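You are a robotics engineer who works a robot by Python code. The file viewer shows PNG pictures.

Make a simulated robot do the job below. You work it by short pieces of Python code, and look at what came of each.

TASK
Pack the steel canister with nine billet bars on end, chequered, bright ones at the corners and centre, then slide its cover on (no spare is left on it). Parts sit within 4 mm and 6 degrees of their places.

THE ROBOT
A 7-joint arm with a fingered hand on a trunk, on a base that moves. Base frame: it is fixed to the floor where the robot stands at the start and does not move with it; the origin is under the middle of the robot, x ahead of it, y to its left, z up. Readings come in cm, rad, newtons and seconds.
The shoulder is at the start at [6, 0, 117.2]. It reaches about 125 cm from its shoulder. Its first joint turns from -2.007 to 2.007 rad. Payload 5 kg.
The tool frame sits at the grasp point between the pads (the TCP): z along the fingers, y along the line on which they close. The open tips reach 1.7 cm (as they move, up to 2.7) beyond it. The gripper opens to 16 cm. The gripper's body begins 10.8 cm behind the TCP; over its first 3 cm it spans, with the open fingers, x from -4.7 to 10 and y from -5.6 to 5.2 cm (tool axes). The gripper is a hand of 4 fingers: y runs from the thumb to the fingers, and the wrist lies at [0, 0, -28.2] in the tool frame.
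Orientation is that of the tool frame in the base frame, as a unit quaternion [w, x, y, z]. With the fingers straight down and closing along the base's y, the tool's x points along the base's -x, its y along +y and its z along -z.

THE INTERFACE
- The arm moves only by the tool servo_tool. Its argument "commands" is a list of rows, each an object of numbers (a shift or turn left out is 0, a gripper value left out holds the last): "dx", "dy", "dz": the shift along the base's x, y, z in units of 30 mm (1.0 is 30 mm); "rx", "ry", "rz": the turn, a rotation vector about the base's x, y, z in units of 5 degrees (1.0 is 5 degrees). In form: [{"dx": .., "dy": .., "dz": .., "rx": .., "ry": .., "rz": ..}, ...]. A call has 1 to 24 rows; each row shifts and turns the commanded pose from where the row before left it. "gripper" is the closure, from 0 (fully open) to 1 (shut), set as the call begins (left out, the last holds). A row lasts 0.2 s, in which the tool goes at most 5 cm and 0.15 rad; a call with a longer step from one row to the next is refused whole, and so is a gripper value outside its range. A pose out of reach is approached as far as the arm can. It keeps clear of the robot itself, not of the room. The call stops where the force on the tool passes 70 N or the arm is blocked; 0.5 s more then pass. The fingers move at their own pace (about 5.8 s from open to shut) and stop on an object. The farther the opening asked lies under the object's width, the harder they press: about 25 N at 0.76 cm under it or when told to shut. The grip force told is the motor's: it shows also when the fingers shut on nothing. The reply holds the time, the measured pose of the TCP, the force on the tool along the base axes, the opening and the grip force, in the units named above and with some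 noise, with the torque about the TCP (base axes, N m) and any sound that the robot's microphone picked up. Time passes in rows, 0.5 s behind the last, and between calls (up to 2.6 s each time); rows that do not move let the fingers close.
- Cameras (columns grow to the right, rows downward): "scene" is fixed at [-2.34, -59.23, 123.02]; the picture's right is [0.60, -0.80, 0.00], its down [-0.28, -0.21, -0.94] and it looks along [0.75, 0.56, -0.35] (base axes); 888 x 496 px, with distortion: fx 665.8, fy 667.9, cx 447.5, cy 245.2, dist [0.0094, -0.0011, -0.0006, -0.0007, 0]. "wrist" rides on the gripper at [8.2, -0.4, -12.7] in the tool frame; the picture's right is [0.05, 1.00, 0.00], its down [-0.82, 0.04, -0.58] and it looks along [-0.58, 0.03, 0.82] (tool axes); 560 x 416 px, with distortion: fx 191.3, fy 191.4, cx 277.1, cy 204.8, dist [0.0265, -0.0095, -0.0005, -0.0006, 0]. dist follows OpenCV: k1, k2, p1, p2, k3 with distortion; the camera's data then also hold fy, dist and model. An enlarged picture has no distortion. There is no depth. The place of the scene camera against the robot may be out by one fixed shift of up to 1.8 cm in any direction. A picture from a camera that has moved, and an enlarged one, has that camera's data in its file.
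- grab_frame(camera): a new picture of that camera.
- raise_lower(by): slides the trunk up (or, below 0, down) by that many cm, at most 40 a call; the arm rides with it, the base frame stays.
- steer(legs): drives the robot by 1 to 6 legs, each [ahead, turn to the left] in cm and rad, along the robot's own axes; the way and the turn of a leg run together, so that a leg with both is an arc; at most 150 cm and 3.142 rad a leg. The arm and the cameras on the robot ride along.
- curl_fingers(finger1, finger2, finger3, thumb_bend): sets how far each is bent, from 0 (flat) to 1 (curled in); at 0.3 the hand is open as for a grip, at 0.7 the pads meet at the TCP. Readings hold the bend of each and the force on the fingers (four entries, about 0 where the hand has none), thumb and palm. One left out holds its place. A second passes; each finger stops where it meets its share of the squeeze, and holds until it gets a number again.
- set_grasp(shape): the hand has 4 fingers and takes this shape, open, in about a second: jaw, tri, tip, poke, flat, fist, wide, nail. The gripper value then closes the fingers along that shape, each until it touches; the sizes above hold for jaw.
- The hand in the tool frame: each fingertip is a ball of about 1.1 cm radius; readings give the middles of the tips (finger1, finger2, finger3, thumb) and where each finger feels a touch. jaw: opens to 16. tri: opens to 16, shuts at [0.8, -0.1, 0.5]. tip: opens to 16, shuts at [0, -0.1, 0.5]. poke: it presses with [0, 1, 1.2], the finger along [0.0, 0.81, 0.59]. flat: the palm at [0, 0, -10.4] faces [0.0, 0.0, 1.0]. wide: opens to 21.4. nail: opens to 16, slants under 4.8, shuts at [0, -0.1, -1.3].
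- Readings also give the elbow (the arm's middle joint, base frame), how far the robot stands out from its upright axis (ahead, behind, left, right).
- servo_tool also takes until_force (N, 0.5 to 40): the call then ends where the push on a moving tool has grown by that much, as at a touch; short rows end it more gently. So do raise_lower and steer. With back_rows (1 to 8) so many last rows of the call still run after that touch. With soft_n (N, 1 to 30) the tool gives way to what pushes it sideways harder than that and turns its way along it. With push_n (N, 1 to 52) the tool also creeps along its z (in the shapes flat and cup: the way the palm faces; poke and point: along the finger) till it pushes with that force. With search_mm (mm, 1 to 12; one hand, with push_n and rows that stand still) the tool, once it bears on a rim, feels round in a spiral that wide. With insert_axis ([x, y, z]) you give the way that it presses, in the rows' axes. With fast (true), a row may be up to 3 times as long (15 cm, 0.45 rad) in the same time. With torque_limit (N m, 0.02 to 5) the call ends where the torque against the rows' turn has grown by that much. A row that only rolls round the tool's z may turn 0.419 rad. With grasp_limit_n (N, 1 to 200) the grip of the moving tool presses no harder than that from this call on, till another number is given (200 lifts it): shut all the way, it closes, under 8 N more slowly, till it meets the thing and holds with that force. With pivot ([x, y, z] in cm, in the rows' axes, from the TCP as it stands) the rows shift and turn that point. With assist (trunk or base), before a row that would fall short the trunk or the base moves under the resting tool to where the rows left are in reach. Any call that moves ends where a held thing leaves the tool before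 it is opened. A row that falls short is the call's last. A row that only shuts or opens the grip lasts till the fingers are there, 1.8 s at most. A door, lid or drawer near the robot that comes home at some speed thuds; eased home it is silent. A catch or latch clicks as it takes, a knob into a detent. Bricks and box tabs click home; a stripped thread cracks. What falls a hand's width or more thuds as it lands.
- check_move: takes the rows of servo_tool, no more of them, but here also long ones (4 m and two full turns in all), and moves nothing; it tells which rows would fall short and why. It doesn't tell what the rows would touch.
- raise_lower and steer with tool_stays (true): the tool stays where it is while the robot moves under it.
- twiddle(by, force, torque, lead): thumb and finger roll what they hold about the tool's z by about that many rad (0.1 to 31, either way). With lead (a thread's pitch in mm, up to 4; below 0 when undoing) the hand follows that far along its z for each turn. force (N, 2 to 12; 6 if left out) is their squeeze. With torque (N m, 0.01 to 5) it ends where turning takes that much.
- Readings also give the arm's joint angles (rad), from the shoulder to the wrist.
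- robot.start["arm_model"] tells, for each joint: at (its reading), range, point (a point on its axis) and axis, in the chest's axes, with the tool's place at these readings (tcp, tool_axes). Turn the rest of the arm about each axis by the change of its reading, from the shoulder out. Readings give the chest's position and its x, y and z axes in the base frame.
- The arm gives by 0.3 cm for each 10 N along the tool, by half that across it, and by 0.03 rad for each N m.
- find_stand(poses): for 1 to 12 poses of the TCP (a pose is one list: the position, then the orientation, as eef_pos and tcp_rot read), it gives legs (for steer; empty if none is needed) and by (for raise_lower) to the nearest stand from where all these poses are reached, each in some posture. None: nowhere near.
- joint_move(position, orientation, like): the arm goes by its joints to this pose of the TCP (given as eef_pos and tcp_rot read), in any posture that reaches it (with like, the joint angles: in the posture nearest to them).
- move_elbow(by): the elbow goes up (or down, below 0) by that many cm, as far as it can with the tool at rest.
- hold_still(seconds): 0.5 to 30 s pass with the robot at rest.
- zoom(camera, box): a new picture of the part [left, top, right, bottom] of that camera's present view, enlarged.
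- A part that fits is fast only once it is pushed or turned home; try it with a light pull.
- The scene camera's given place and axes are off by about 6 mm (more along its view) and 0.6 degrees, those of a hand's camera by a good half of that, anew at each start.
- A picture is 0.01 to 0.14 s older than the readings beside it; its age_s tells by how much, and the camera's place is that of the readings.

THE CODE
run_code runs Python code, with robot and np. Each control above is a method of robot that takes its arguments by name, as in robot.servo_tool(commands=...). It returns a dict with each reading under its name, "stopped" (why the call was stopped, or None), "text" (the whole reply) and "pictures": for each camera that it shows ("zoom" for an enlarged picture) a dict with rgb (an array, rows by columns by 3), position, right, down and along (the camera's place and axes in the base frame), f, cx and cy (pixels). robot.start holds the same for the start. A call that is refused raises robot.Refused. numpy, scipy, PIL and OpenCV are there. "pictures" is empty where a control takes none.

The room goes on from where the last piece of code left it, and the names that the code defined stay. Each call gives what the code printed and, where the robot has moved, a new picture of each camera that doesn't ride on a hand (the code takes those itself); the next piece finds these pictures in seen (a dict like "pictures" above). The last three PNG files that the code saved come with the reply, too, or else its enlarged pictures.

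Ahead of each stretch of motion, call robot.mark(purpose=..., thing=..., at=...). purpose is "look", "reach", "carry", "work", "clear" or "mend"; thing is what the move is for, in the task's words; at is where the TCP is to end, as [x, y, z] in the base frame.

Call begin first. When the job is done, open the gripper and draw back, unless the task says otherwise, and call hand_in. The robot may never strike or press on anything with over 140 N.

Request:
begin()

```text
The code runs in /workdir/runs/start0.
time: 0.0
eef_pos: [62.31, 17.32, 110.88]
tcp_rot: [0.0, 0.0, 1.0, 0.0]
wrist_force: [1.0, 0.4, -0.7]
wrist_torque: [-0.01, 0.0, 0.01]
width: 15.99
grasp_force: 0.0
shape: jaw
bend: [0.3, 0.3, 0.3, 0.3]
finger forces: [0.1, 0.1, 0.1, 0.1, 0.0, 0.0]
fingertips: [[3.04, 9.03, 0.78], [0.01, 8.93, 0.69], [-2.99, 9.02, 0.72], [-0.05, -9.18, 0.43]]
joint angles: [-0.058, 0.325, 0.288, 1.901, -0.113, 0.932, -1.171]
elbow: [25.67, 2.64, 162.98]
trunk travel left (down, up): [-52.7, 46.3]
robot x, y, heading: [0.04, -0.29, -0.001]
stands out: [68.9, 31.0, 35.0, 35.0]
chest position: [0.1, -0.05, 117.21]
chest axes: [[1.0, 0.0, -0.0001], [0.0, 1.0, -0.0001], [0.0001, 0.0001, 1.0]]
at 0 s; pictures: scene
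```

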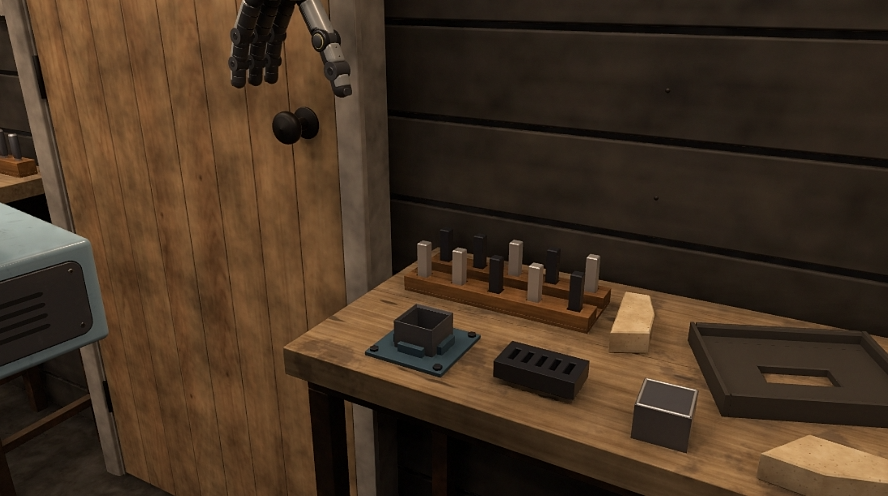

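```python
print(robot.start.keys())
print(robot.start['arm_model'])
from PIL import Image
def save(p,n):
    Image.fromarray(p['rgb']).save(n)
r=robot.zoom(camera='scene',box=[390,210,630,345]); zA=r['pictures']['zoom']; save(zA,'a.png'); print({k:v for k,v in zA.items() if k!='rgb'}, zA['rgb'].shape)
r=robot.zoom(camera='scene',box=[350,290,500,385]); zB=r['pictures']['zoom']; save(zB,'b.png')
r=robot.zoom(camera='scene',box=[600,365,740,460]); zC=r['pictures']['zoom']; save(zC,'c.png')
print(r['text'])
```

```text
dict_keys(['stopped', 'text', 'time', 'eef_pos', 'tcp_rot', 'wrist_force', 'wrist_torque', 'width', 'grasp_force', 'shape', 'bend', 'finger forces', 'fingertips', 'joint angles', 'elbow', 'trunk travel left (down, up)', 'robot x, y, heading', 'stands out', 'chest position', 'chest axes', 'pictures', 'arm_model'])
{'at': [-0.05829, 0.32498, 0.28798, 1.90101, -0.11362, 0.93113, -1.17094], 'range': [[-1.95477, 1.95477], [-0.31416, 2.70526], [-2.56563, 2.56563], [0.03491, 2.56563], [-2.86234, 2.86234], [-2.00713, 2.00713], [-3.00197, 3.00197]], 'point': [[5.99, -0.01, -9.99], [5.99, -0.01, 0.01], [10.76, 0.26, 14.2], [25.75, 2.36, 45.99], [39.2, 7.51, 40.64], [62.36, 17.3, 21.94], [62.36, 17.29, 14.94]], 'axis': [[0.0001, 0.0001, -1.0], [-0.0582, 0.9983, 0.0001], [0.3187, 0.0185, 0.9477], [-0.3244, 0.9415, 0.0908], [0.7392, 0.3122, -0.5968], [-0.3892, 0.9211, -0.0002], [0.0002, -0.0001, -1.0]], 'slides': [False, False, False, False, False, False, False], 'tcp': [62.37, 17.29, -6.23], 'tool_axes': [[-1.0, 0.0, -0.0002], [0.0, 1.0, -0.0001], [0.0002, -0.0001, -1.0]]}
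{'position': array([ -2.34, -59.23, 123.02]), 'right': array([ 0.5981, -0.8014,  0.    ]), 'down': array([-0.2816, -0.2102, -0.9362]), 'along': array([ 0.7503,  0.56  , -0.3514]), 'f': 2463.6, 'cx': 212.7, 'cy': 129.8, 'age_s': 0.121} (498, 888, 3)
5.26 times; it has an f, cx and cy of its own
at 0 s; pictures: a.png, b.png, c.png
```

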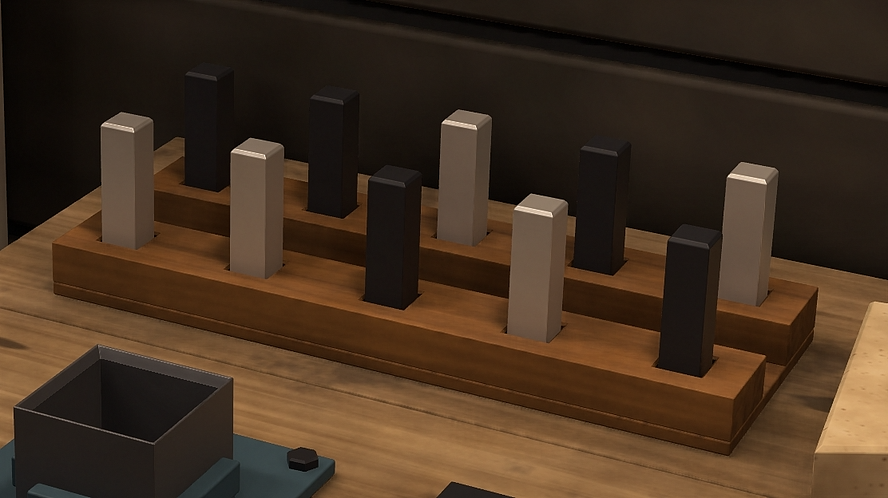

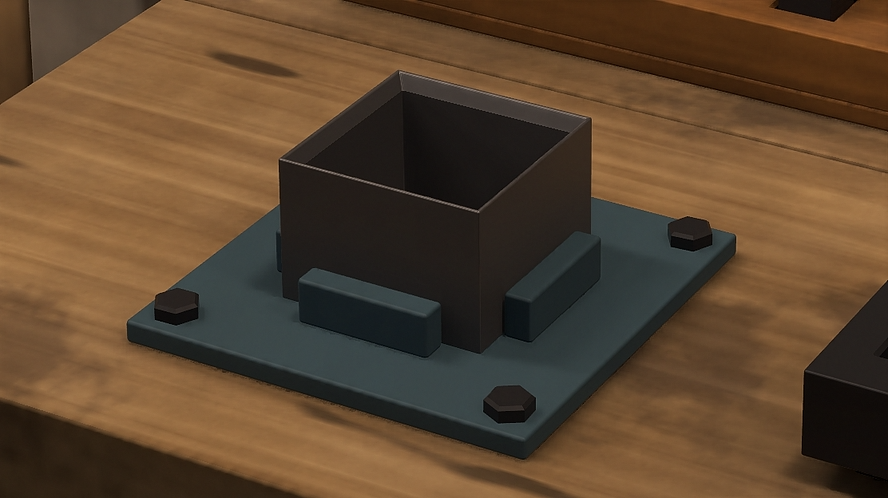

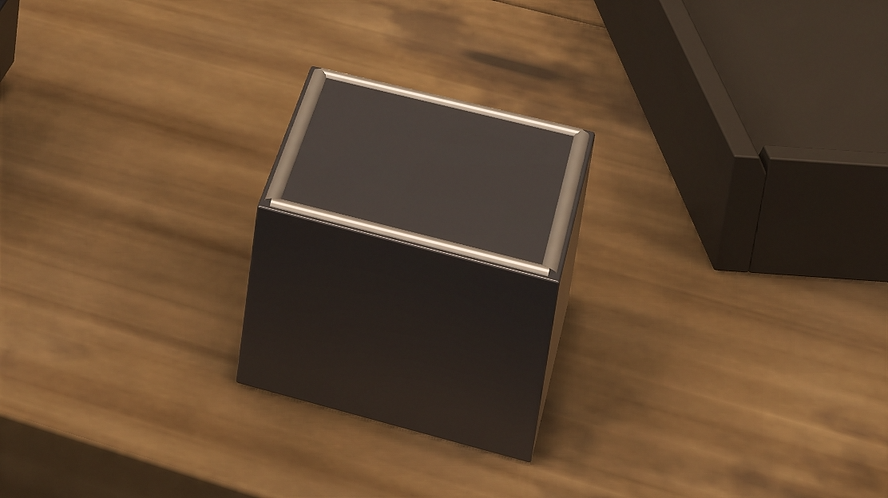

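```python
r=robot.grab_frame(camera='wrist'); w0=r['pictures']['wrist']; print({k:v for k,v in w0.items() if k!='rgb'})
Image.fromarray(w0['rgb']).resize((1120,832),Image.LANCZOS).save('a.png')
s0=robot.start['pictures']['scene']; print({k:v for k,v in s0.items() if k!='rgb'})
r=robot.zoom(camera='scene',box=[280,200,888,496]); save(r['pictures']['zoom'],'b.png')
```

```text
{'position': array([ 53.99,  16.82, 123.64]), 'right': array([-5.300e-02,  9.986e-01, -9.000e-04]), 'down': array([0.8145, 0.0437, 0.5785]), 'along': array([ 0.5777,  0.0299, -0.8157]), 'f': 191.3, 'cx': 277.1, 'cy': 204.8, 'fy': 191.4, 'dist': array([ 0.0265, -0.0095, -0.0005, -0.0006,  0.    ]), 'model': 'radial', 'age_s': 0.136}
{'position': array([ -2.34, -59.23, 123.02]), 'right': array([ 0.5981, -0.8014,  0.    ]), 'down': array([-0.2816, -0.2102, -0.9362]), 'along': array([ 0.7503,  0.56  , -0.3514]), 'f': 665.8, 'cx': 447.5, 'cy': 245.2, 'fy': 667.9, 'dist': array([ 0.0094, -0.0011, -0.0006, -0.0007,  0.    ]), 'model': 'radial', 'age_s': 0.121}
at 0 s; pictures: a.png, b.png
```

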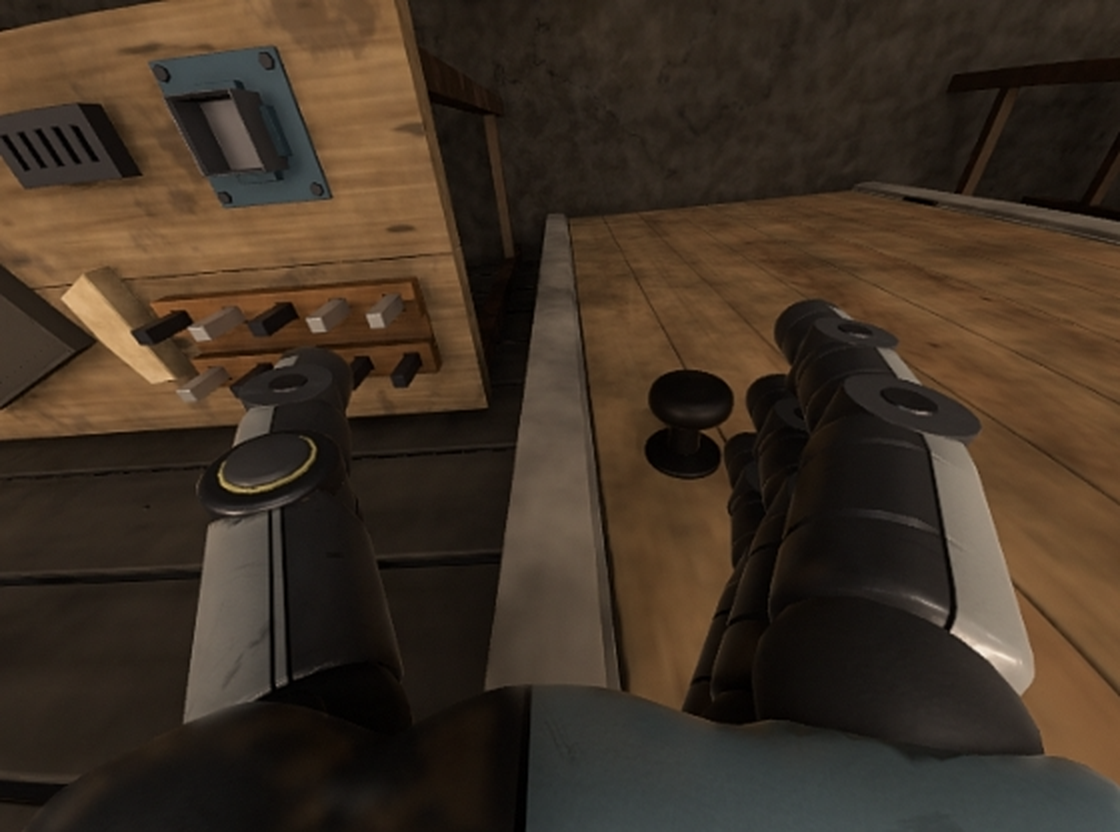

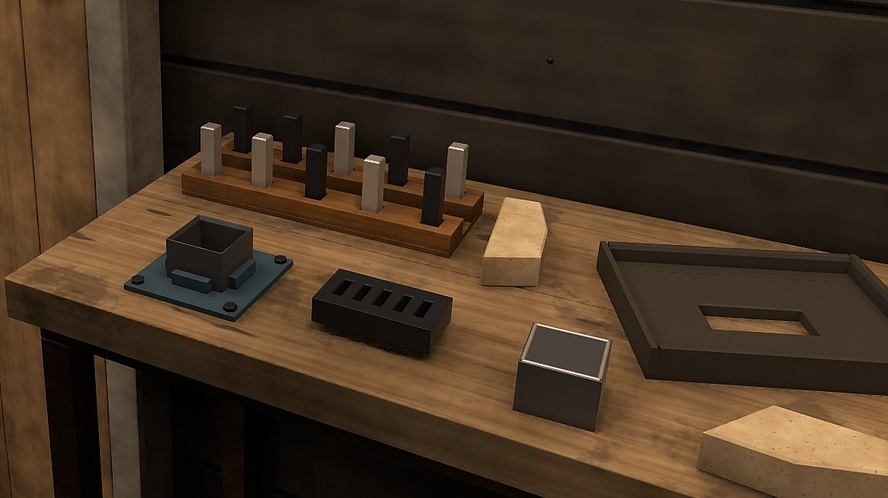

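```python
r=robot.zoom(camera='wrist',box=[60,15,185,110]); wA=r['pictures']['zoom']; save(wA,'a.png'); print({k:v for k,v in wA.items() if k!='rgb'}, wA['rgb'].shape)
r=robot.zoom(camera='wrist',box=[55,110,230,225]); wB=r['pictures']['zoom']; save(wB,'b.png'); print({k:v for k,v in wB.items() if k!='rgb'}, wB['rgb'].shape)
```

```text
{'position': array([ 53.99,  16.82, 123.64]), 'right': array([-5.300e-02,  9.986e-01, -9.000e-04]), 'down': array([0.8145, 0.0437, 0.5785]), 'along': array([ 0.5777,  0.0299, -0.8157]), 'f': 841.4, 'cx': 948.5, 'cy': 821.5, 'age_s': 0.136} (414, 560, 3)
{'position': array([ 53.99,  16.82, 123.64]), 'right': array([-5.300e-02,  9.986e-01, -9.000e-04]), 'down': array([0.8145, 0.0437, 0.5785]), 'along': array([ 0.5777,  0.0299, -0.8157]), 'f': 626.5, 'cx': 712.9, 'cy': 327.5, 'age_s': 0.136} (414, 560, 3)
at 0 s; pictures: a.png, b.png
```

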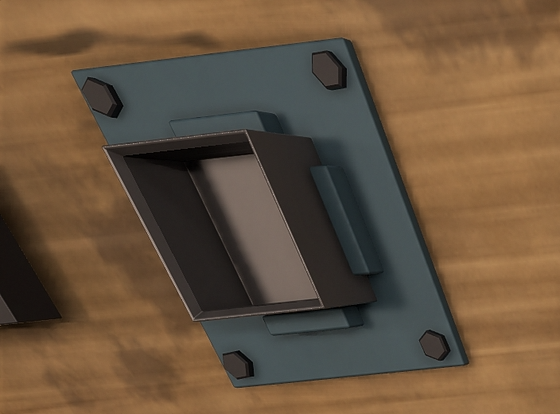

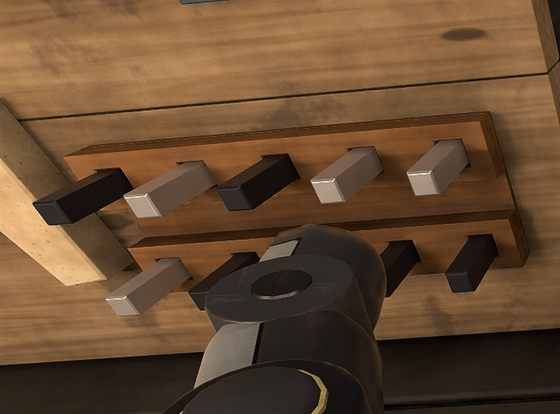

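```python
import cv2
def ray(p,u,v):
    if 'dist' in p:
        K=np.array([[p['f'],0,p['cx']],[0,p['fy'],p['cy']],[0,0,1]])
        x,y=cv2.undistortPoints(np.array([[[u,v]]],float),K,np.array(p['dist']))[0,0]
    else:
        x=(u-p['cx'])/p['f']; y=(v-p['cy'])/p['f']
    d=p['along']+x*p['right']+y*p['down']
    return np.array(p['position'],float), d/np.linalg.norm(d)
def proj(p,X):
    d=np.array(X,float)-p['position']
    x=d@p['right']/(d@p['along']); y=d@p['down']/(d@p['along'])
    if 'dist' in p:
        k1,k2,p1,p2,k3=p['dist']; r2=x*x+y*y; s=1+k1*r2+k2*r2*r2+k3*r2**3
        x,y=x*s+2*p1*x*y+p2*(r2+2*x*x), y*s+p1*(r2+2*y*y)+2*p2*x*y
        return np.array([p['cx']+p['f']*x,p['cy']+p['fy']*y]).T
    return np.array([p['cx']+p['f']*x,p['cy']+p['f']*y]).T
def tri(*obs):
    A=np.zeros((3,3));b=np.zeros(3);R=[]
    for p,u,v in obs:
        o,d=ray(p,u,v);M=np.eye(3)-np.outer(d,d);A+=M;b+=M@o;R.append((o,M))
    X=np.linalg.solve(A,b)
    return X,max(np.linalg.norm(M@(X-o)) for o,M in R)
def onz(p,u,v,z):
    o,d=ray(p,u,v);return o+d*(z-o[2])/d[2]
np.set_printoptions(precision=2,suppress=True)
for n,a,b in [('far',(399,70),(323,308)),('right',(591,118),(192,320)),('near',(479,211),(104,146)),('left',(279,159),(247,130)),
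  ('plate left',(127,322),(345,39)),('plate near',(526,440),(72,71)),('plate right',(736,234),(233,387))]:
    print(n,tri((zB,*a),(wA,*b)))
for n,a,b in [('F1',(127,119),(423,183)),('F2',(257,146),(327,191)),('F3',(395,174),(234,198)),('F4',(541,203),(143,205)),('F5',(695,234),(51,212)),('B1',(209,70),(459,282)),('B5',(752,170),(122,305))]:
    print(n,tri((zA,*a),(wB,*b)))
```

```text
far (array([58.41, -8.19, 84.85]), np.float64(0.5645756195248202))
right (array([ 59.11, -13.64,  84.81]), np.float64(0.5773908285817559))
near (array([ 53.73, -14.33,  84.78]), np.float64(0.6148371128050888))
left (array([52.99, -8.88, 84.82]), np.float64(0.590178790232131))
plate left (array([49.98, -6.51, 81.04]), np.float64(0.6114018712856678))
plate near (array([ 51.43, -17.38,  80.96]), np.float64(0.6348744081309079))
plate right (array([ 62.17, -15.91,  81.04]), np.float64(0.5751750622808498))
F1 (array([70.08, -0.23, 88.08]), np.float64(0.6150524348984147))
F2 (array([70.9 , -6.19, 88.01]), np.float64(0.5738463782191376))
F3 (array([ 71.71, -12.13,  87.93]), np.float64(0.5890075883789877))
F4 (array([ 72.53, -18.04,  87.87]), np.float64(0.6116041452287145))
F5 (array([ 73.29, -24.  ,  87.88]), np.float64(0.5809682779864075))
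B1 (array([76.98,  0.7 , 88.05]), np.float64(0.5637344880043725))
B5 (array([ 80.21, -22.98,  87.91]), np.float64(0.5953000063438932))
at 0 s; pictures: none, as the robot has not moved
```

```python
r=robot.zoom(camera='scene',box=[215,15,365,105]); zF=r['pictures']['zoom']; save(zF,'a.png')
r=robot.zoom(camera='scene',box=[395,222,543,305]); zD=r['pictures']['zoom']; save(zD,'b.png')
r=robot.zoom(camera='wrist',box=[125,125,218,195]); wD=r['pictures']['zoom']; Image.fromarray(wD['rgb']).resize((1120,828),Image.LANCZOS).save('c.png')
# bench edges
for u,v in [(487/2,407/2),(0,440/2),(400/2,0)]:
    print(onz(w0,u,v,80.3))
for u,v in [(284,346),(423,260),(888,336),(600,478)]:
    print(onz(s0,u,v,80.3))
```

```text
[84.74  9.12 80.3 ]
[ 94.46 -61.49  80.3 ]
[46.2   4.33 80.3 ]
[46.32  3.63 80.3 ]
[80.55  7.9  80.3 ]
[ 96.46 -59.    80.3 ]
[ 47.42 -40.11  80.3 ]
at 0 s; pictures: a.png, b.png, c.png
```

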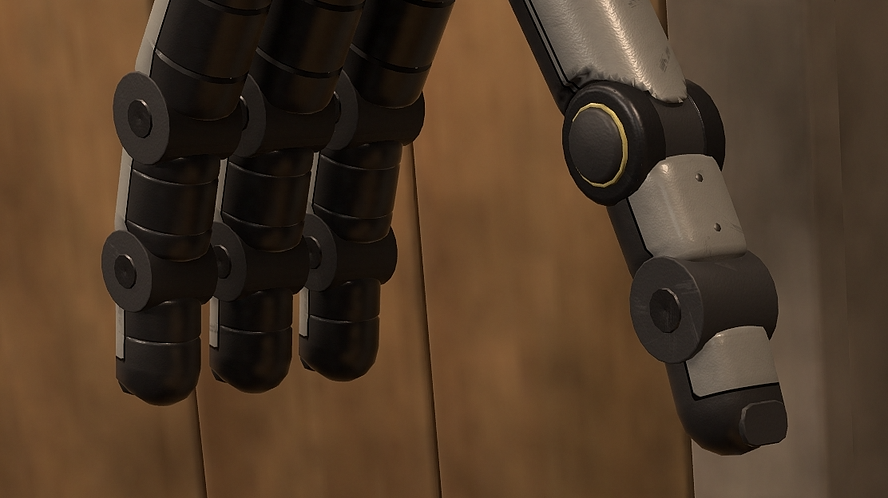

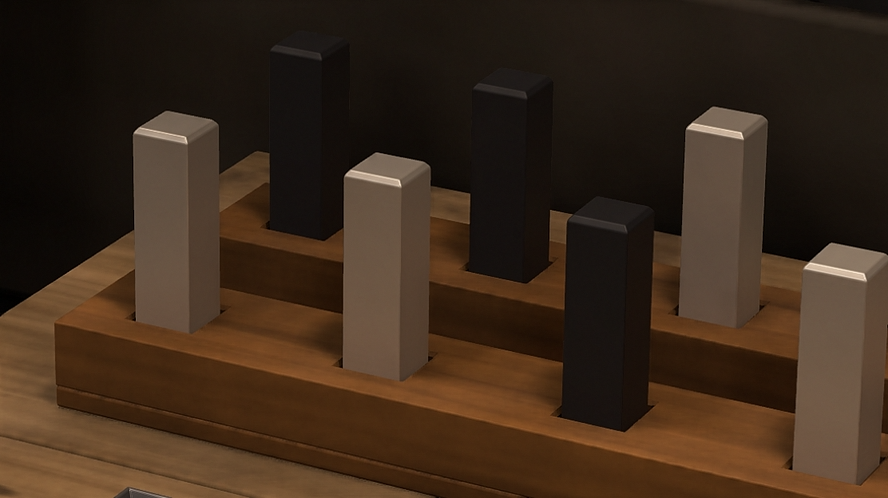

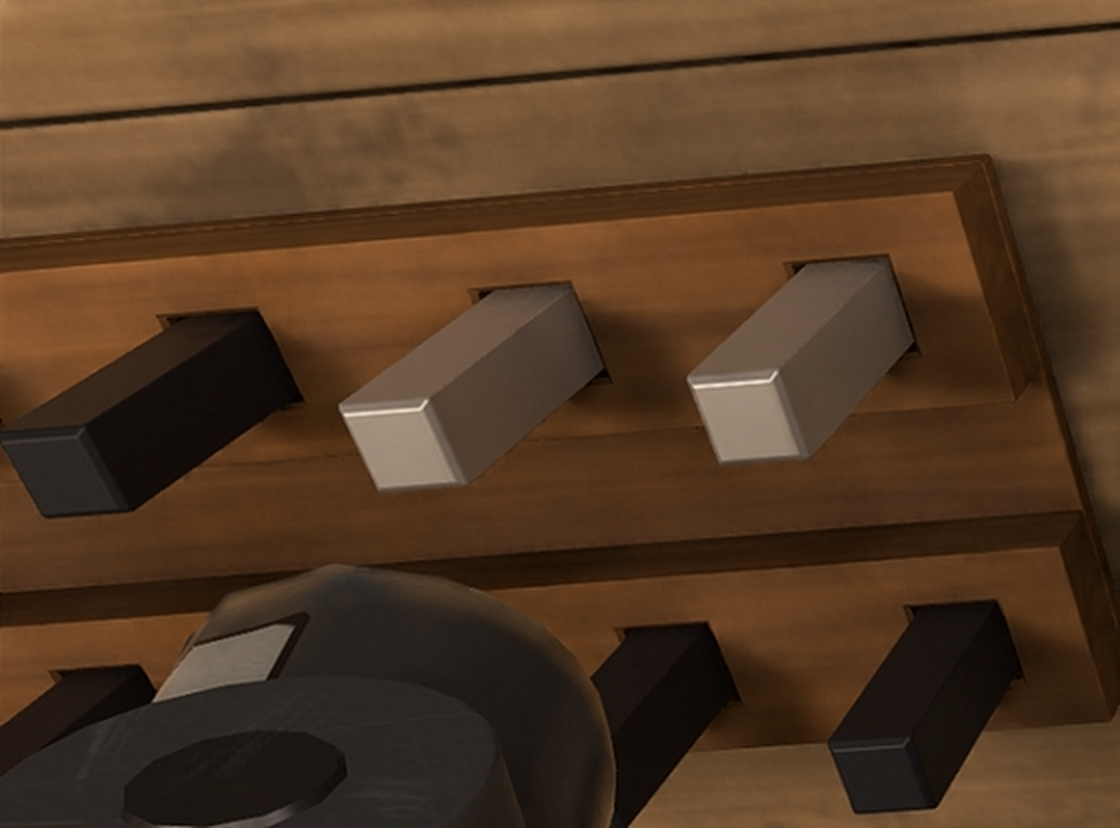

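```python
for pts in ([(133.5,130),(188,142),(219,128)],[(344,176),(400.5,188),(431,167)],[(685,125),(743,138),(767.5,121)]):
    P=[onz(zD,*p,87.75) for p in pts]; print(P,np.linalg.norm(P[0]-P[1]),np.linalg.norm(P[2]-P[1]))
for pts in ([(688,379),(778,370),(808,459)],[(339,407),(429,400),(468,485)]):
    P=[onz(wD,p[0]/2,p[1]/2,87.9) for p in pts]; print(P,np.linalg.norm(P[0]-P[1]),np.linalg.norm(P[2]-P[1]))
# cover
for z in (80.3,):
    P=[onz(zC,*p,z) for p in [(237,381),(531,461)]]; print(P,np.linalg.norm(P[0]-P[1]))
for z in (84.3,84.5,84.7):
    P=[onz(zC,*p,z) for p in [(258,206),(559,281),(595,132),(312,66)]]; print(P,[np.linalg.norm(P[i]-P[i-1]) for i in range(4)])
print(robot.check_move(commands=[dict(dx=7.7/3,dy=-17.5/3,dz=-16/3,rz=7.6/5)])['text'])
```

```text
[array([70.77,  1.06, 87.75]), array([70.92, -0.58, 87.75]), array([72.18, -0.58, 87.75])] 1.647089685418426 1.2584557699072851
[array([71.35, -5.12, 87.75]), array([71.52, -6.7 , 87.75]), array([73.13, -6.47, 87.75])] 1.5917081556038115 1.6277315747914738
[array([79.42, -9.92, 87.75]), array([ 79.49, -11.59,  87.75]), array([ 80.93, -11.45,  87.75])] 1.667014721833644 1.440437203713154
[array([69.  , -0.68, 87.9 ]), array([68.76,  0.82, 87.9 ]), array([70.31,  1.01, 87.9 ])] 1.525004089266319 1.5555290822909953
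[array([69.79, -6.56, 87.9 ]), array([69.59, -5.04, 87.9 ]), array([71.09, -4.82, 87.9 ])] 1.5359367508123716 1.511182458110627
[array([ 55.  , -40.03,  80.3 ]), array([ 56.  , -45.46,  80.3 ])] 5.51997161893405
[array([ 55.05, -40.03,  84.3 ]), array([ 56.07, -45.45,  84.3 ]), array([ 61.53, -44.41,  84.3 ]), array([ 60.52, -38.97,  84.3 ])] [np.float64(5.573595127225493), np.float64(5.519387479624248), np.float64(5.555127897336946), np.float64(5.530677732960677)]
[array([ 54.75, -40.13,  84.5 ]), array([ 55.77, -45.52,  84.5 ]), array([ 61.2 , -44.49,  84.5 ]), array([ 60.2 , -39.08,  84.5 ])] [np.float64(5.544805896196434), np.float64(5.490878246774963), np.float64(5.526434054892028), np.float64(5.5021101826871215)]
[array([ 54.46, -40.23,  84.7 ]), array([ 55.47, -45.59,  84.7 ]), array([ 60.87, -44.57,  84.7 ]), array([ 59.87, -39.18,  84.7 ])] [np.float64(5.516016665167389), np.float64(5.462369013925657), np.float64(5.497740212447123), np.float64(5.473542632413567)]
every row is in reach
fingertips at the last pose, as now bent (base frame): [[65.9, 8.3, 94.3], [68.9, 8.7, 94.3], [71.9, 9.1, 94.3], [71.3, -9.3, 94.6]]
at 0 s; pictures: scene
```

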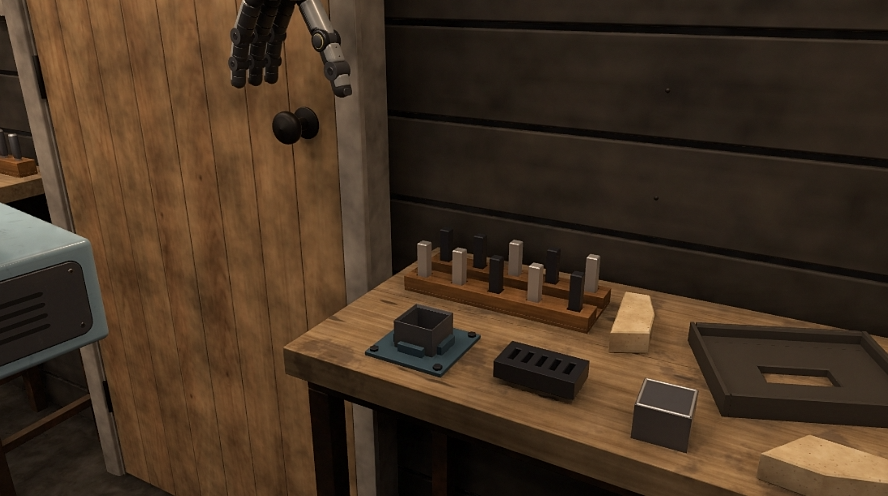

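```python
from scipy.spatial.transform import Rotation as Rot
def q2R(q): return Rot.from_quat([q[1],q[2],q[3],q[0]])
R0=q2R([0,0,1,0])
def Ryaw(deg): return Rot.from_euler('z',deg,degrees=True)*R0
cmd={'p':np.array(robot.start['eef_pos'],float),'R':R0}
LOG=[]
def show(r,keys=('stopped','time','eef_pos','wrist_force','wrist_torque','width','grasp_force','fingertips','finger forces')):
    print({k:r.get(k) for k in keys})
    print(' rot vs down (deg):',(q2R(r['tcp_rot'])*R0.inv()).as_rotvec(degrees=True),' cmd',cmd['p'],(cmd['R']*R0.inv()).as_rotvec(degrees=True))
def rows_from(P,Rs):
    rows=[];p=cmd['p'];R=cmd['R']
    for pi,Ri in zip(P,Rs):
        d=(pi-p)/3;w=(Ri*R.inv()).as_rotvec(degrees=True)/5
        rows.append(dict(dx=float(d[0]),dy=float(d[1]),dz=float(d[2]),rx=float(w[0]),ry=float(w[1]),rz=float(w[2])));p=pi;R=Ri
    return rows
def path(wps,blend=2.0):
    W=[cmd['p']]+[np.array(w,float) for w in wps];pts=[W[0]]
    for i in range(1,len(W)-1):
        a=W[i-1]-W[i];b=W[i+1]-W[i];la=np.linalg.norm(a);lb=np.linalg.norm(b)
        A=W[i]+a/la*min(blend,la*(1 if i==1 else .5));B=W[i]+b/lb*min(blend,lb*(1 if i==len(W)-2 else .5))
        for t in np.linspace(0,1,12): pts.append((1-t)**2*A+2*t*(1-t)*W[i]+t*t*B)
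    pts.append(W[-1]);return np.array(pts)
def plan(wps,R=None,n=None,speed=9.0,blend=2.0,rspan=(0,1)):
    pts=path(wps,blend);s=np.r_[0,np.cumsum(np.linalg.norm(np.diff(pts,axis=0),axis=1)+1e-9)];L=s[-1]
    if n is None: n=int(np.clip(np.ceil(L/speed/0.2)+2,3,24))
    t=np.arange(1,n+1)/n;u=t*t*(3-2*t)
    P=np.array([np.interp(u*L,s,pts[:,k]) for k in range(3)]).T
    R=cmd['R'] if R is None else R;w=(R*cmd['R'].inv()).as_rotvec()
    ur=np.clip((u-rspan[0])/(rspan[1]-rspan[0]),0,1)
    return P,[Rot.from_rotvec(w*x)*cmd['R'] for x in ur]
def go(wps,R=None,n=None,speed=9.0,blend=2.0,rspan=(0,1),**kw):
    global last
    P,Rs=plan(wps,R,n,speed,blend,rspan)
    r=robot.servo_tool(commands=rows_from(P,Rs),**kw);last=r
    if r['stopped']:
        print('STOPPED',r['stopped']);cmd['p']=np.array(r['eef_pos'],float);cmd['R']=Rs[-1]
    else: cmd['p']=P[-1];cmd['R']=Rs[-1]
    LOG.append((cmd['p'].copy(),cmd['R'],r));return r
YAW=7.7
tgt=[71.5,-12.0,93.0]
robot.mark(purpose='reach',thing='dark billet bar',at=tgt)
r=robot.set_grasp(shape='tip'); print(r['text'])
r=go([tgt],Ryaw(YAW),n=22,gripper=0.78); print(r['text']); show(r)
print(r['pictures'].keys())
w1=robot.grab_frame(camera='wrist')['pictures']['wrist'];print({k:v for k,v in w1.items() if k!='rgb'})
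Image.fromarray(w1['rgb']).resize((1120,832),Image.LANCZOS).save('a.png')
```

```text
time: 0.9
eef_pos: [62.31, 17.32, 110.89]
tcp_rot: [0.0, 0.0, 1.0, 0.0]
wrist_force: [0.4, -0.4, 0.2]
wrist_torque: [-0.01, 0.0, -0.01]
width: 15.99
grasp_force: 0.0
shape: tip
bend: [0.06, 0.3, 0.06, 0.25]
finger forces: [0.1, 0.0, 0.1, 0.0, 0.0, 0.1]
fingertips: [[2.98, 11.82, -0.85], [0.01, 8.93, 0.69], [-2.99, 11.85, -0.83], [-0.08, -9.36, 0.39]]
joint angles: [-0.058, 0.325, 0.288, 1.901, -0.113, 0.93, -1.171]
elbow: [25.67, 2.64, 162.98]
trunk travel left (down, up): [-52.7, 46.3]
robot x, y, heading: [0.04, -0.29, -0.001]
stands out: [68.9, 31.0, 35.0, 35.0]
chest position: [0.1, -0.05, 117.21]
chest axes: [[1.0, 0.0, -0.0001], [0.0, 1.0, -0.0001], [0.0001, 0.0001, 1.0]]
time: 5.8
eef_pos: [71.55, -12.0, 93.1]
tcp_rot: [0.0, -0.067, 0.998, -0.001]
wrist_force: [-0.3, -0.5, 0.2]
wrist_torque: [0.0, -0.01, 0.03]
width: 3.6
grasp_force: 0.2
shape: tip
bend: [0.02, 0.61, 0.02, 0.61]
finger forces: [0.0, 0.0, 0.1, 0.0, 0.1, 0.1]
fingertips: [[3.05, 12.35, -1.3], [0.07, 2.79, 0.68], [-2.96, 12.31, -1.29], [0.04, -3.08, 0.34]]
joint angles: [0.34, 0.67, 0.215, 1.791, -0.209, 0.702, -1.714]
elbow: [38.86, -10.52, 153.61]
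joints allow a turn about the tool's z of: [5.76, -1.92]
trunk travel left (down, up): [-52.7, 46.3]
robot x, y, heading: [0.04, -0.29, -0.001]
stands out: [77.1, 31.0, 35.0, 35.0]
chest position: [0.11, -0.04, 117.21]
chest axes: [[1.0, 0.0, -0.0002], [0.0, 1.0, -0.0002], [0.0002, 0.0002, 1.0]]
{'stopped': None, 'time': 5.8, 'eef_pos': [71.55, -12.0, 93.1], 'wrist_force': [-0.3, -0.5, 0.2], 'wrist_torque': [0.0, -0.01, 0.03], 'width': 3.6, 'grasp_force': 0.2, 'fingertips': [[3.05, 12.35, -1.3], [0.07, 2.79, 0.68], [-2.96, 12.31, -1.29], [0.04, -3.08, 0.34]], 'finger forces': [0.0, 0.0, 0.1, 0.0, 0.1, 0.1]}
 rot vs down (deg): [-0.11  0.    7.68]  cmd [ 71.5 -12.   93. ] [0.  0.  7.7]
dict_keys([])
{'position': array([ 63.61, -13.51, 105.74]), 'right': array([-0.18,  0.98, -0.  ]), 'down': array([0.8 , 0.15, 0.58]), 'along': array([ 0.57,  0.1 , -0.82]), 'f': 191.3, 'cx': 277.1, 'cy': 204.8, 'fy': 191.4, 'dist': array([ 0.03, -0.01, -0.  , -0.  ,  0.  ]), 'model': 'radial', 'age_s': 0.119}
at 6 s; pictures: scene, a.png
```

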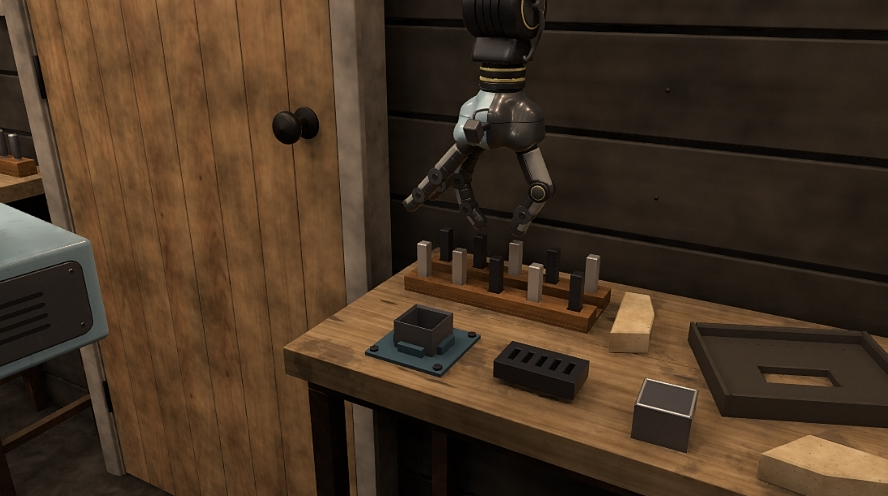

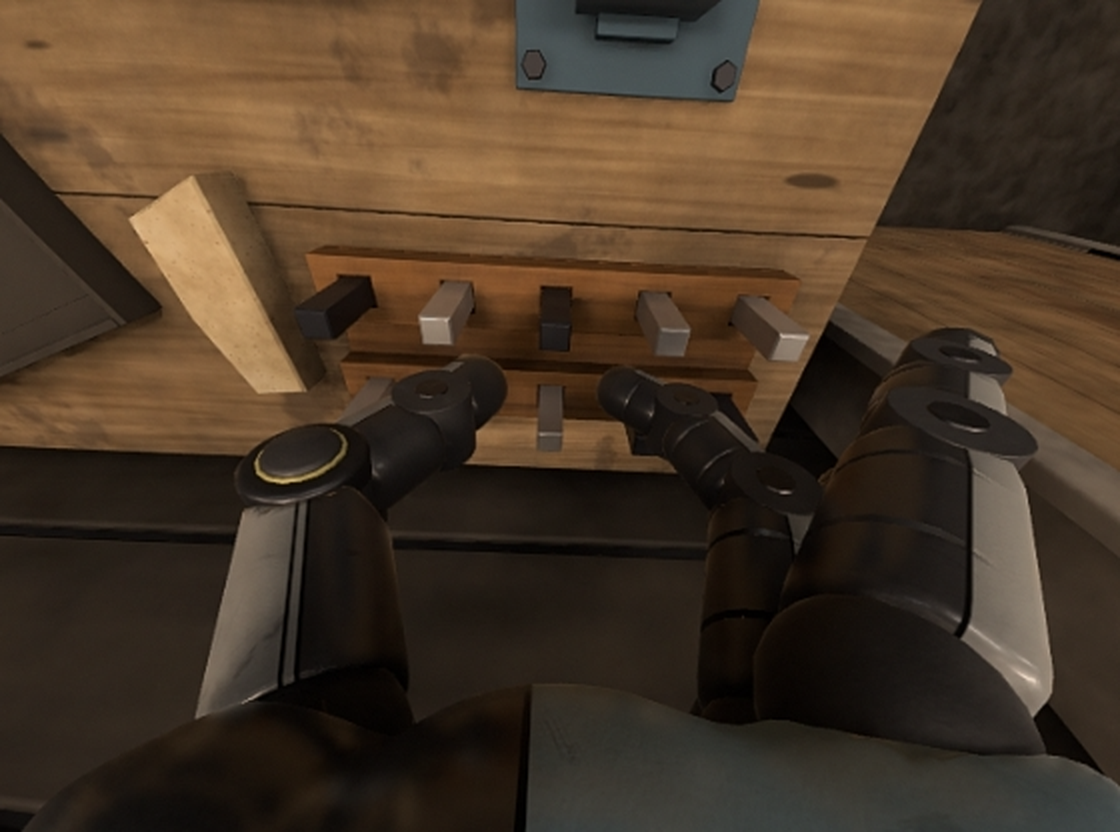

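```python
def zoom(cam,box,name=None,up=None):
    p=robot.zoom(camera=cam,box=[int(round(b)) for b in box])['pictures']['zoom']
    if name: view(p,name,up=up)
    return p
def view(p,name,segs=None,up=None,gamma=0.65,pts=None):
    up=up or (2 if p['rgb'].shape[1]<600 else 1)
    im=(255*(p['rgb']/255.)**gamma).astype(np.uint8)
    im=cv2.resize(im,None,fx=up,fy=up,interpolation=cv2.INTER_CUBIC)
    f=lambda X:tuple(int(round(16*((c+.5)*up-.5))) for c in proj(p,X))
    for a,b in (segs or []): cv2.line(im,f(a),f(b),(0,255,0),1,cv2.LINE_AA,4)
    for a in (pts or []): cv2.circle(im,f(a),24,(255,0,0),-1,cv2.LINE_AA,4)
    Image.fromarray(im).save(name)
w1A=zoom('wrist',[215,130,340,223],'a.png')
w1B=zoom('wrist',[140,70,420,278],'b.png')
s1A=zoom('scene',[420,195,600,296],'c.png')
np.set_printoptions(precision=3,suppress=True)
for p in (w1A,w1B,s1A): print({k:v for k,v in p.items() if k!='rgb'},p['rgb'].shape)
```

```text
{'position': array([ 63.61, -13.51, 105.74]), 'right': array([-0.183,  0.983, -0.002]), 'down': array([0.802, 0.151, 0.577]), 'along': array([ 0.568,  0.104, -0.817]), 'f': 853.8, 'cx': 278.0, 'cy': 332.3, 'age_s': 0.119} (414, 560, 3)
{'position': array([ 63.61, -13.51, 105.74]), 'right': array([-0.183,  0.983, -0.002]), 'down': array([0.802, 0.151, 0.577]), 'along': array([ 0.568,  0.104, -0.817]), 'f': 383.9, 'cx': 273.9, 'cy': 267.2, 'age_s': 0.119} (414, 560, 3)
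{'position': array([ -2.34, -59.23, 123.02]), 'right': array([ 0.598, -0.801,  0.   ]), 'down': array([-0.282, -0.21 , -0.936]), 'along': array([ 0.75 ,  0.56 , -0.351]), 'f': 3285.1, 'cx': 135.4, 'cy': 247.5, 'age_s': 0.104} (498, 888, 3)
at 6 s; pictures: a.png, b.png, c.png
```

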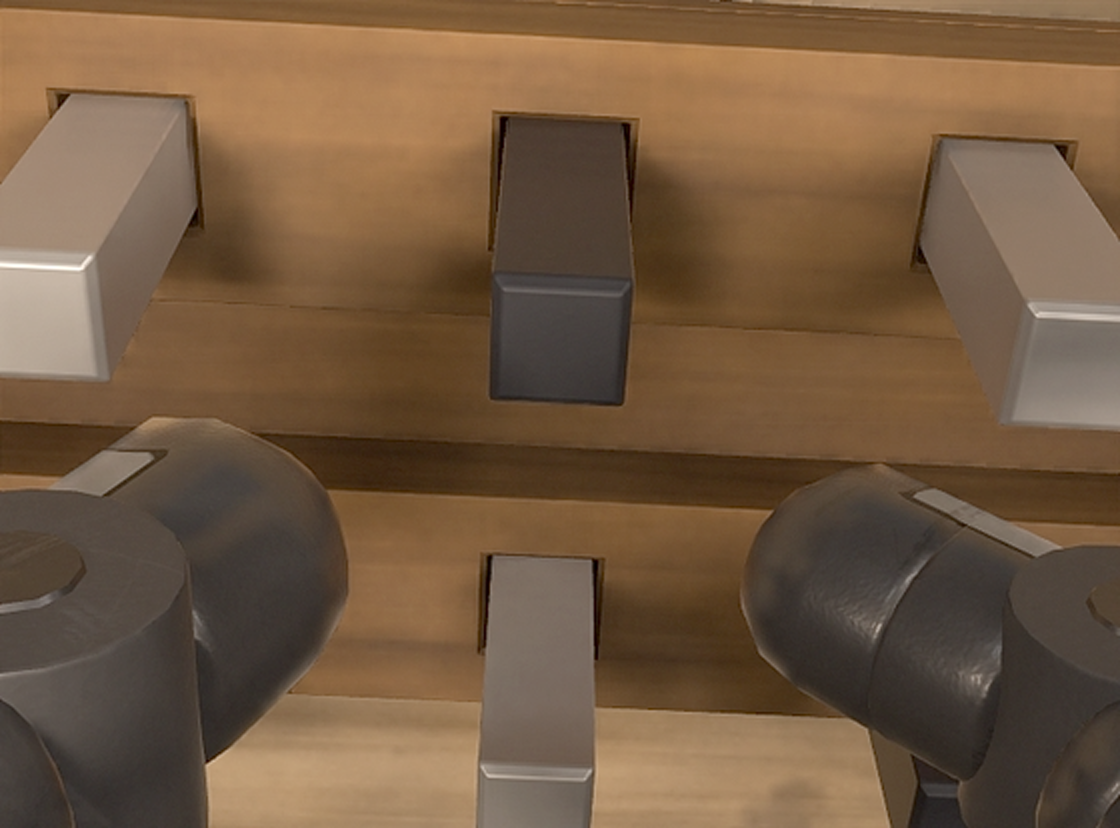

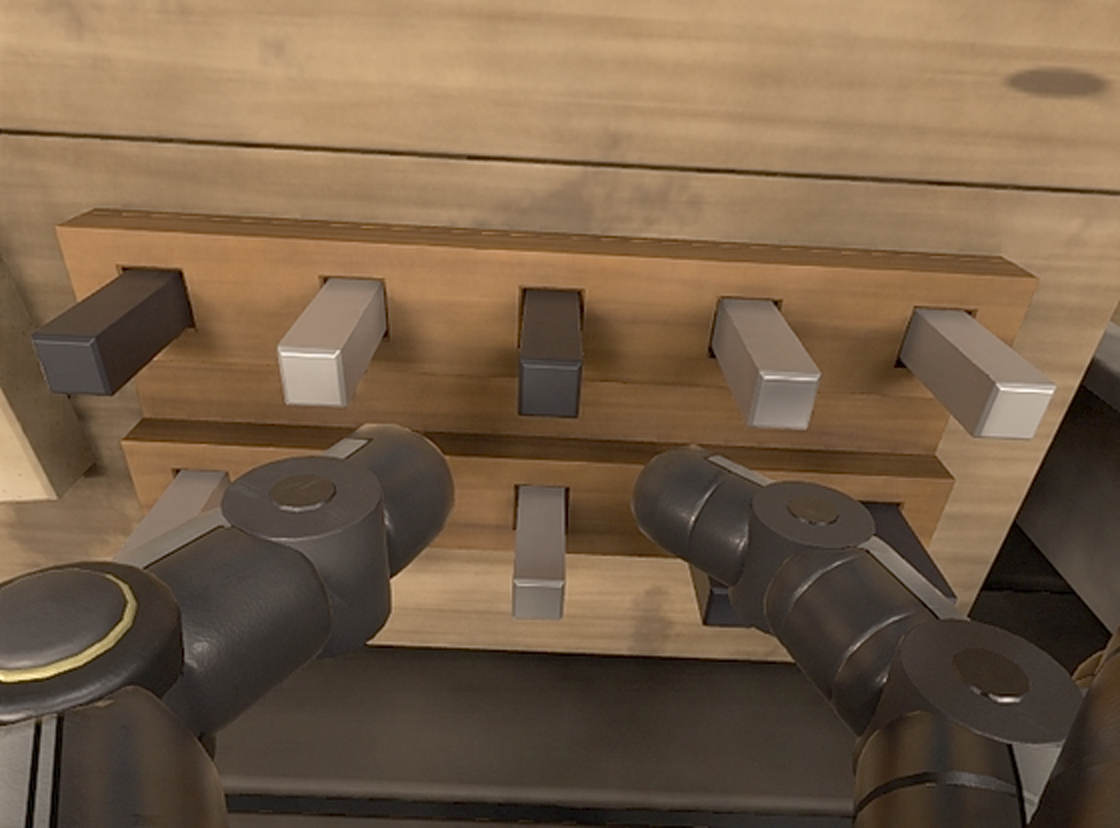

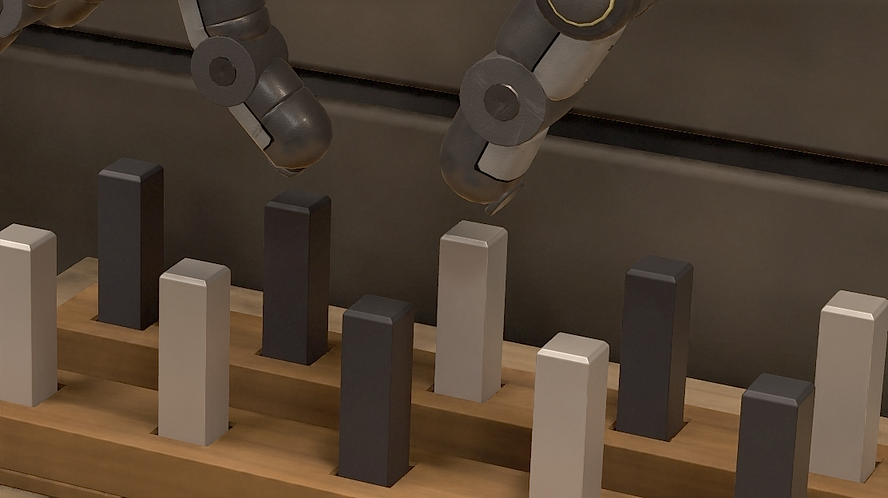

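```python
from scipy.optimize import least_squares
from scipy.ndimage import map_coordinates, gaussian_filter
def corr(p,c):
    # c: rotvec(deg, camera axes), shift (cm, camera axes)
    M=np.array([p['right'],p['down'],p['along']]).T
    U,_,Vt=np.linalg.svd(M);M=U@Vt
    M2=M@Rot.from_rotvec(c[:3],degrees=True).as_matrix()
    q=dict(p);q['position']=p['position']+M@c[3:6];q['right'],q['down'],q['along']=M2.T;return q
def isscene(p): return abs(p['position'][0]+2.34)<.02 and abs(p['position'][1]+59.23)<.02
def tipsW(r):
    R=q2R(r['tcp_rot']);return np.array(r['eef_pos'])+R.apply(np.array(r['fingertips']))
r1=last;T1=tipsW(r1);T0=tipsW(robot.start)
h=lambda u,v:((u+.5)/2-.5,(v+.5)/2-.5)
obs={'far':[(zB,399,70),(wA,323,308)],'right':[(zB,591,118),(wA,192,320)],'near':[(zB,479,211),(wA,104,146)],'left':[(zB,279,159),(wA,247,130)],
'F1':[(zA,127,119),(wB,423,183),(w1B,*h(1016,412))],'F2':[(zA,257,146),(wB,327,191),(w1B,*h(786,403))],'F3':[(zA,395,174),(wB,234,198),(w1B,*h(551,392)),(w1A,*h(561,347))],
'F4':[(zA,541,203),(wB,143,205),(w1B,*h(311,380))],'F5':[(zA,695,234),(wB,51,212),(w1B,*h(72,367))],'B1':[(zA,209,70),(wB,459,282)],'B5':[(zA,752,170),(wB,122,305)],'B3':[(zA,466,117),(w1B,*h(538,602))]}
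known=[(T1[1],s1A,296,131),(T1[3],s1A,484,161),(T1[1],w1A,*h(863,585)),(T1[3],w1A,*h(202,562)),(T0[0],zF,158,363),(T0[1],zF,251,351),(T0[2],zF,339,341),(T0[3],zF,727,404)]
names=list(obs)
def res(x):
    cs,cw=x[:6],x[6:12];out=[]
    C=lambda p:corr(p,cs if isscene(p) else cw)
    for i,n in enumerate(names):
        for p,u,v in obs[n]: out+=list(proj(C(p),x[12+3*i:15+3*i])-[u,v])
    for X,p,u,v in known: out+=list((proj(C(p),X)-[u,v])/2)
    out+=list(cs/[.6,.6,.6,1.2,1.2,1.5])+list(cw/[.35,.35,.35,.3,.3,.4])
    return np.array(out)
x0=np.r_[np.zeros(12),np.concatenate([tri(*obs[n])[0] for n in names])]
sol=least_squares(res,x0);print(sol.x[:6],sol.x[6:12]);print(np.round(sol.fun,1))
sd=np.sqrt(np.diag(np.linalg.inv(sol.jac.T@sol.jac)));print(sd[:12])
PT={n:sol.x[12+3*i:15+3*i] for i,n in enumerate(names)}
for i,n in enumerate(names): print(n,PT[n],sd[12+3*i:15+3*i])
CS,CW=sol.x[:6].copy(),sol.x[6:12].copy()
for p,r in ((w0,robot.start),(w1,r1)):
    R=q2R(r['tcp_rot']);print(R.inv().apply(p['position']-r['eef_pos']),R.inv().apply([p['right'],p['down'],p['along']]))
```

```text
[-0.851  0.087 -0.311 -0.836 -0.673 -0.427] [-0.143 -0.168 -0.718  0.142 -0.256  0.053]
[ 0.4 -0.2  0.5 -0.7  0.3 -0.2  0.4 -0.5 -0.4  0.2 -0.4  0.5 -0.   0.
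 -0.   0.  -0.5  0.9 -0.9  0.4  0.4  0.8 -0.1 -0.2  0.2 -0.1 -0.3 -0.1
 -0.  -0.1  0.2  0.4 -0.3 -0.1  0.1 -0.2  0.   0.4 -0.7  0.5  0.7  0.
 -0.3  0.1  0.4  0.1 -0.6  0.1  0.2 -0.1  0.2 -0.3 -0.1  0.1 -0.1  0.2
  0.2 -0.1  0.3 -0.2 -0.5  1.8  0.3 -1.7 -0.8 -1.5  0.8  1.   0.   1.2
  0.7 -0.3 -0.5 -0.4 -0.1 -1.2 -1.4  0.1 -0.5 -0.7 -0.6 -0.3 -0.4 -0.5
 -2.1  0.5 -0.9  0.1]
[0.24  0.152 0.071 0.256 0.394 0.14  0.197 0.076 0.127 0.031 0.058 0.069]
far [58.14  -8.171 84.481] [0.067 0.064 0.07 ]
right [ 58.894 -13.601  84.516] [0.065 0.061 0.074]
near [ 53.496 -14.33   84.526] [0.065 0.073 0.086]
left [52.697 -8.91  84.481] [0.067 0.076 0.082]
F1 [69.844 -0.133 87.582] [0.069 0.053 0.062]
F2 [70.707 -6.045 87.614] [0.064 0.047 0.064]
F3 [ 71.588 -11.964  87.615] [0.053 0.033 0.067]
F4 [ 72.45  -17.895  87.632] [0.062 0.041 0.069]
F5 [ 73.265 -23.809  87.682] [0.063 0.042 0.071]
B1 [76.801  0.881 87.511] [0.087 0.059 0.08 ]
B5 [ 80.212 -22.787  87.673] [0.085 0.054 0.08 ]
B3 [ 78.465 -10.978  87.628] [0.123 0.067 0.102]
[  8.32  -0.5  -12.76] [[ 0.053  0.999  0.001]
 [-0.815  0.044 -0.579]
 [-0.578  0.03   0.816]]
[  8.072  -0.46  -12.638] [[ 0.05   0.999  0.   ]
 [-0.815  0.041 -0.578]
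 [-0.577  0.029  0.816]]
at 6 s; pictures: none, as the robot has not moved
```

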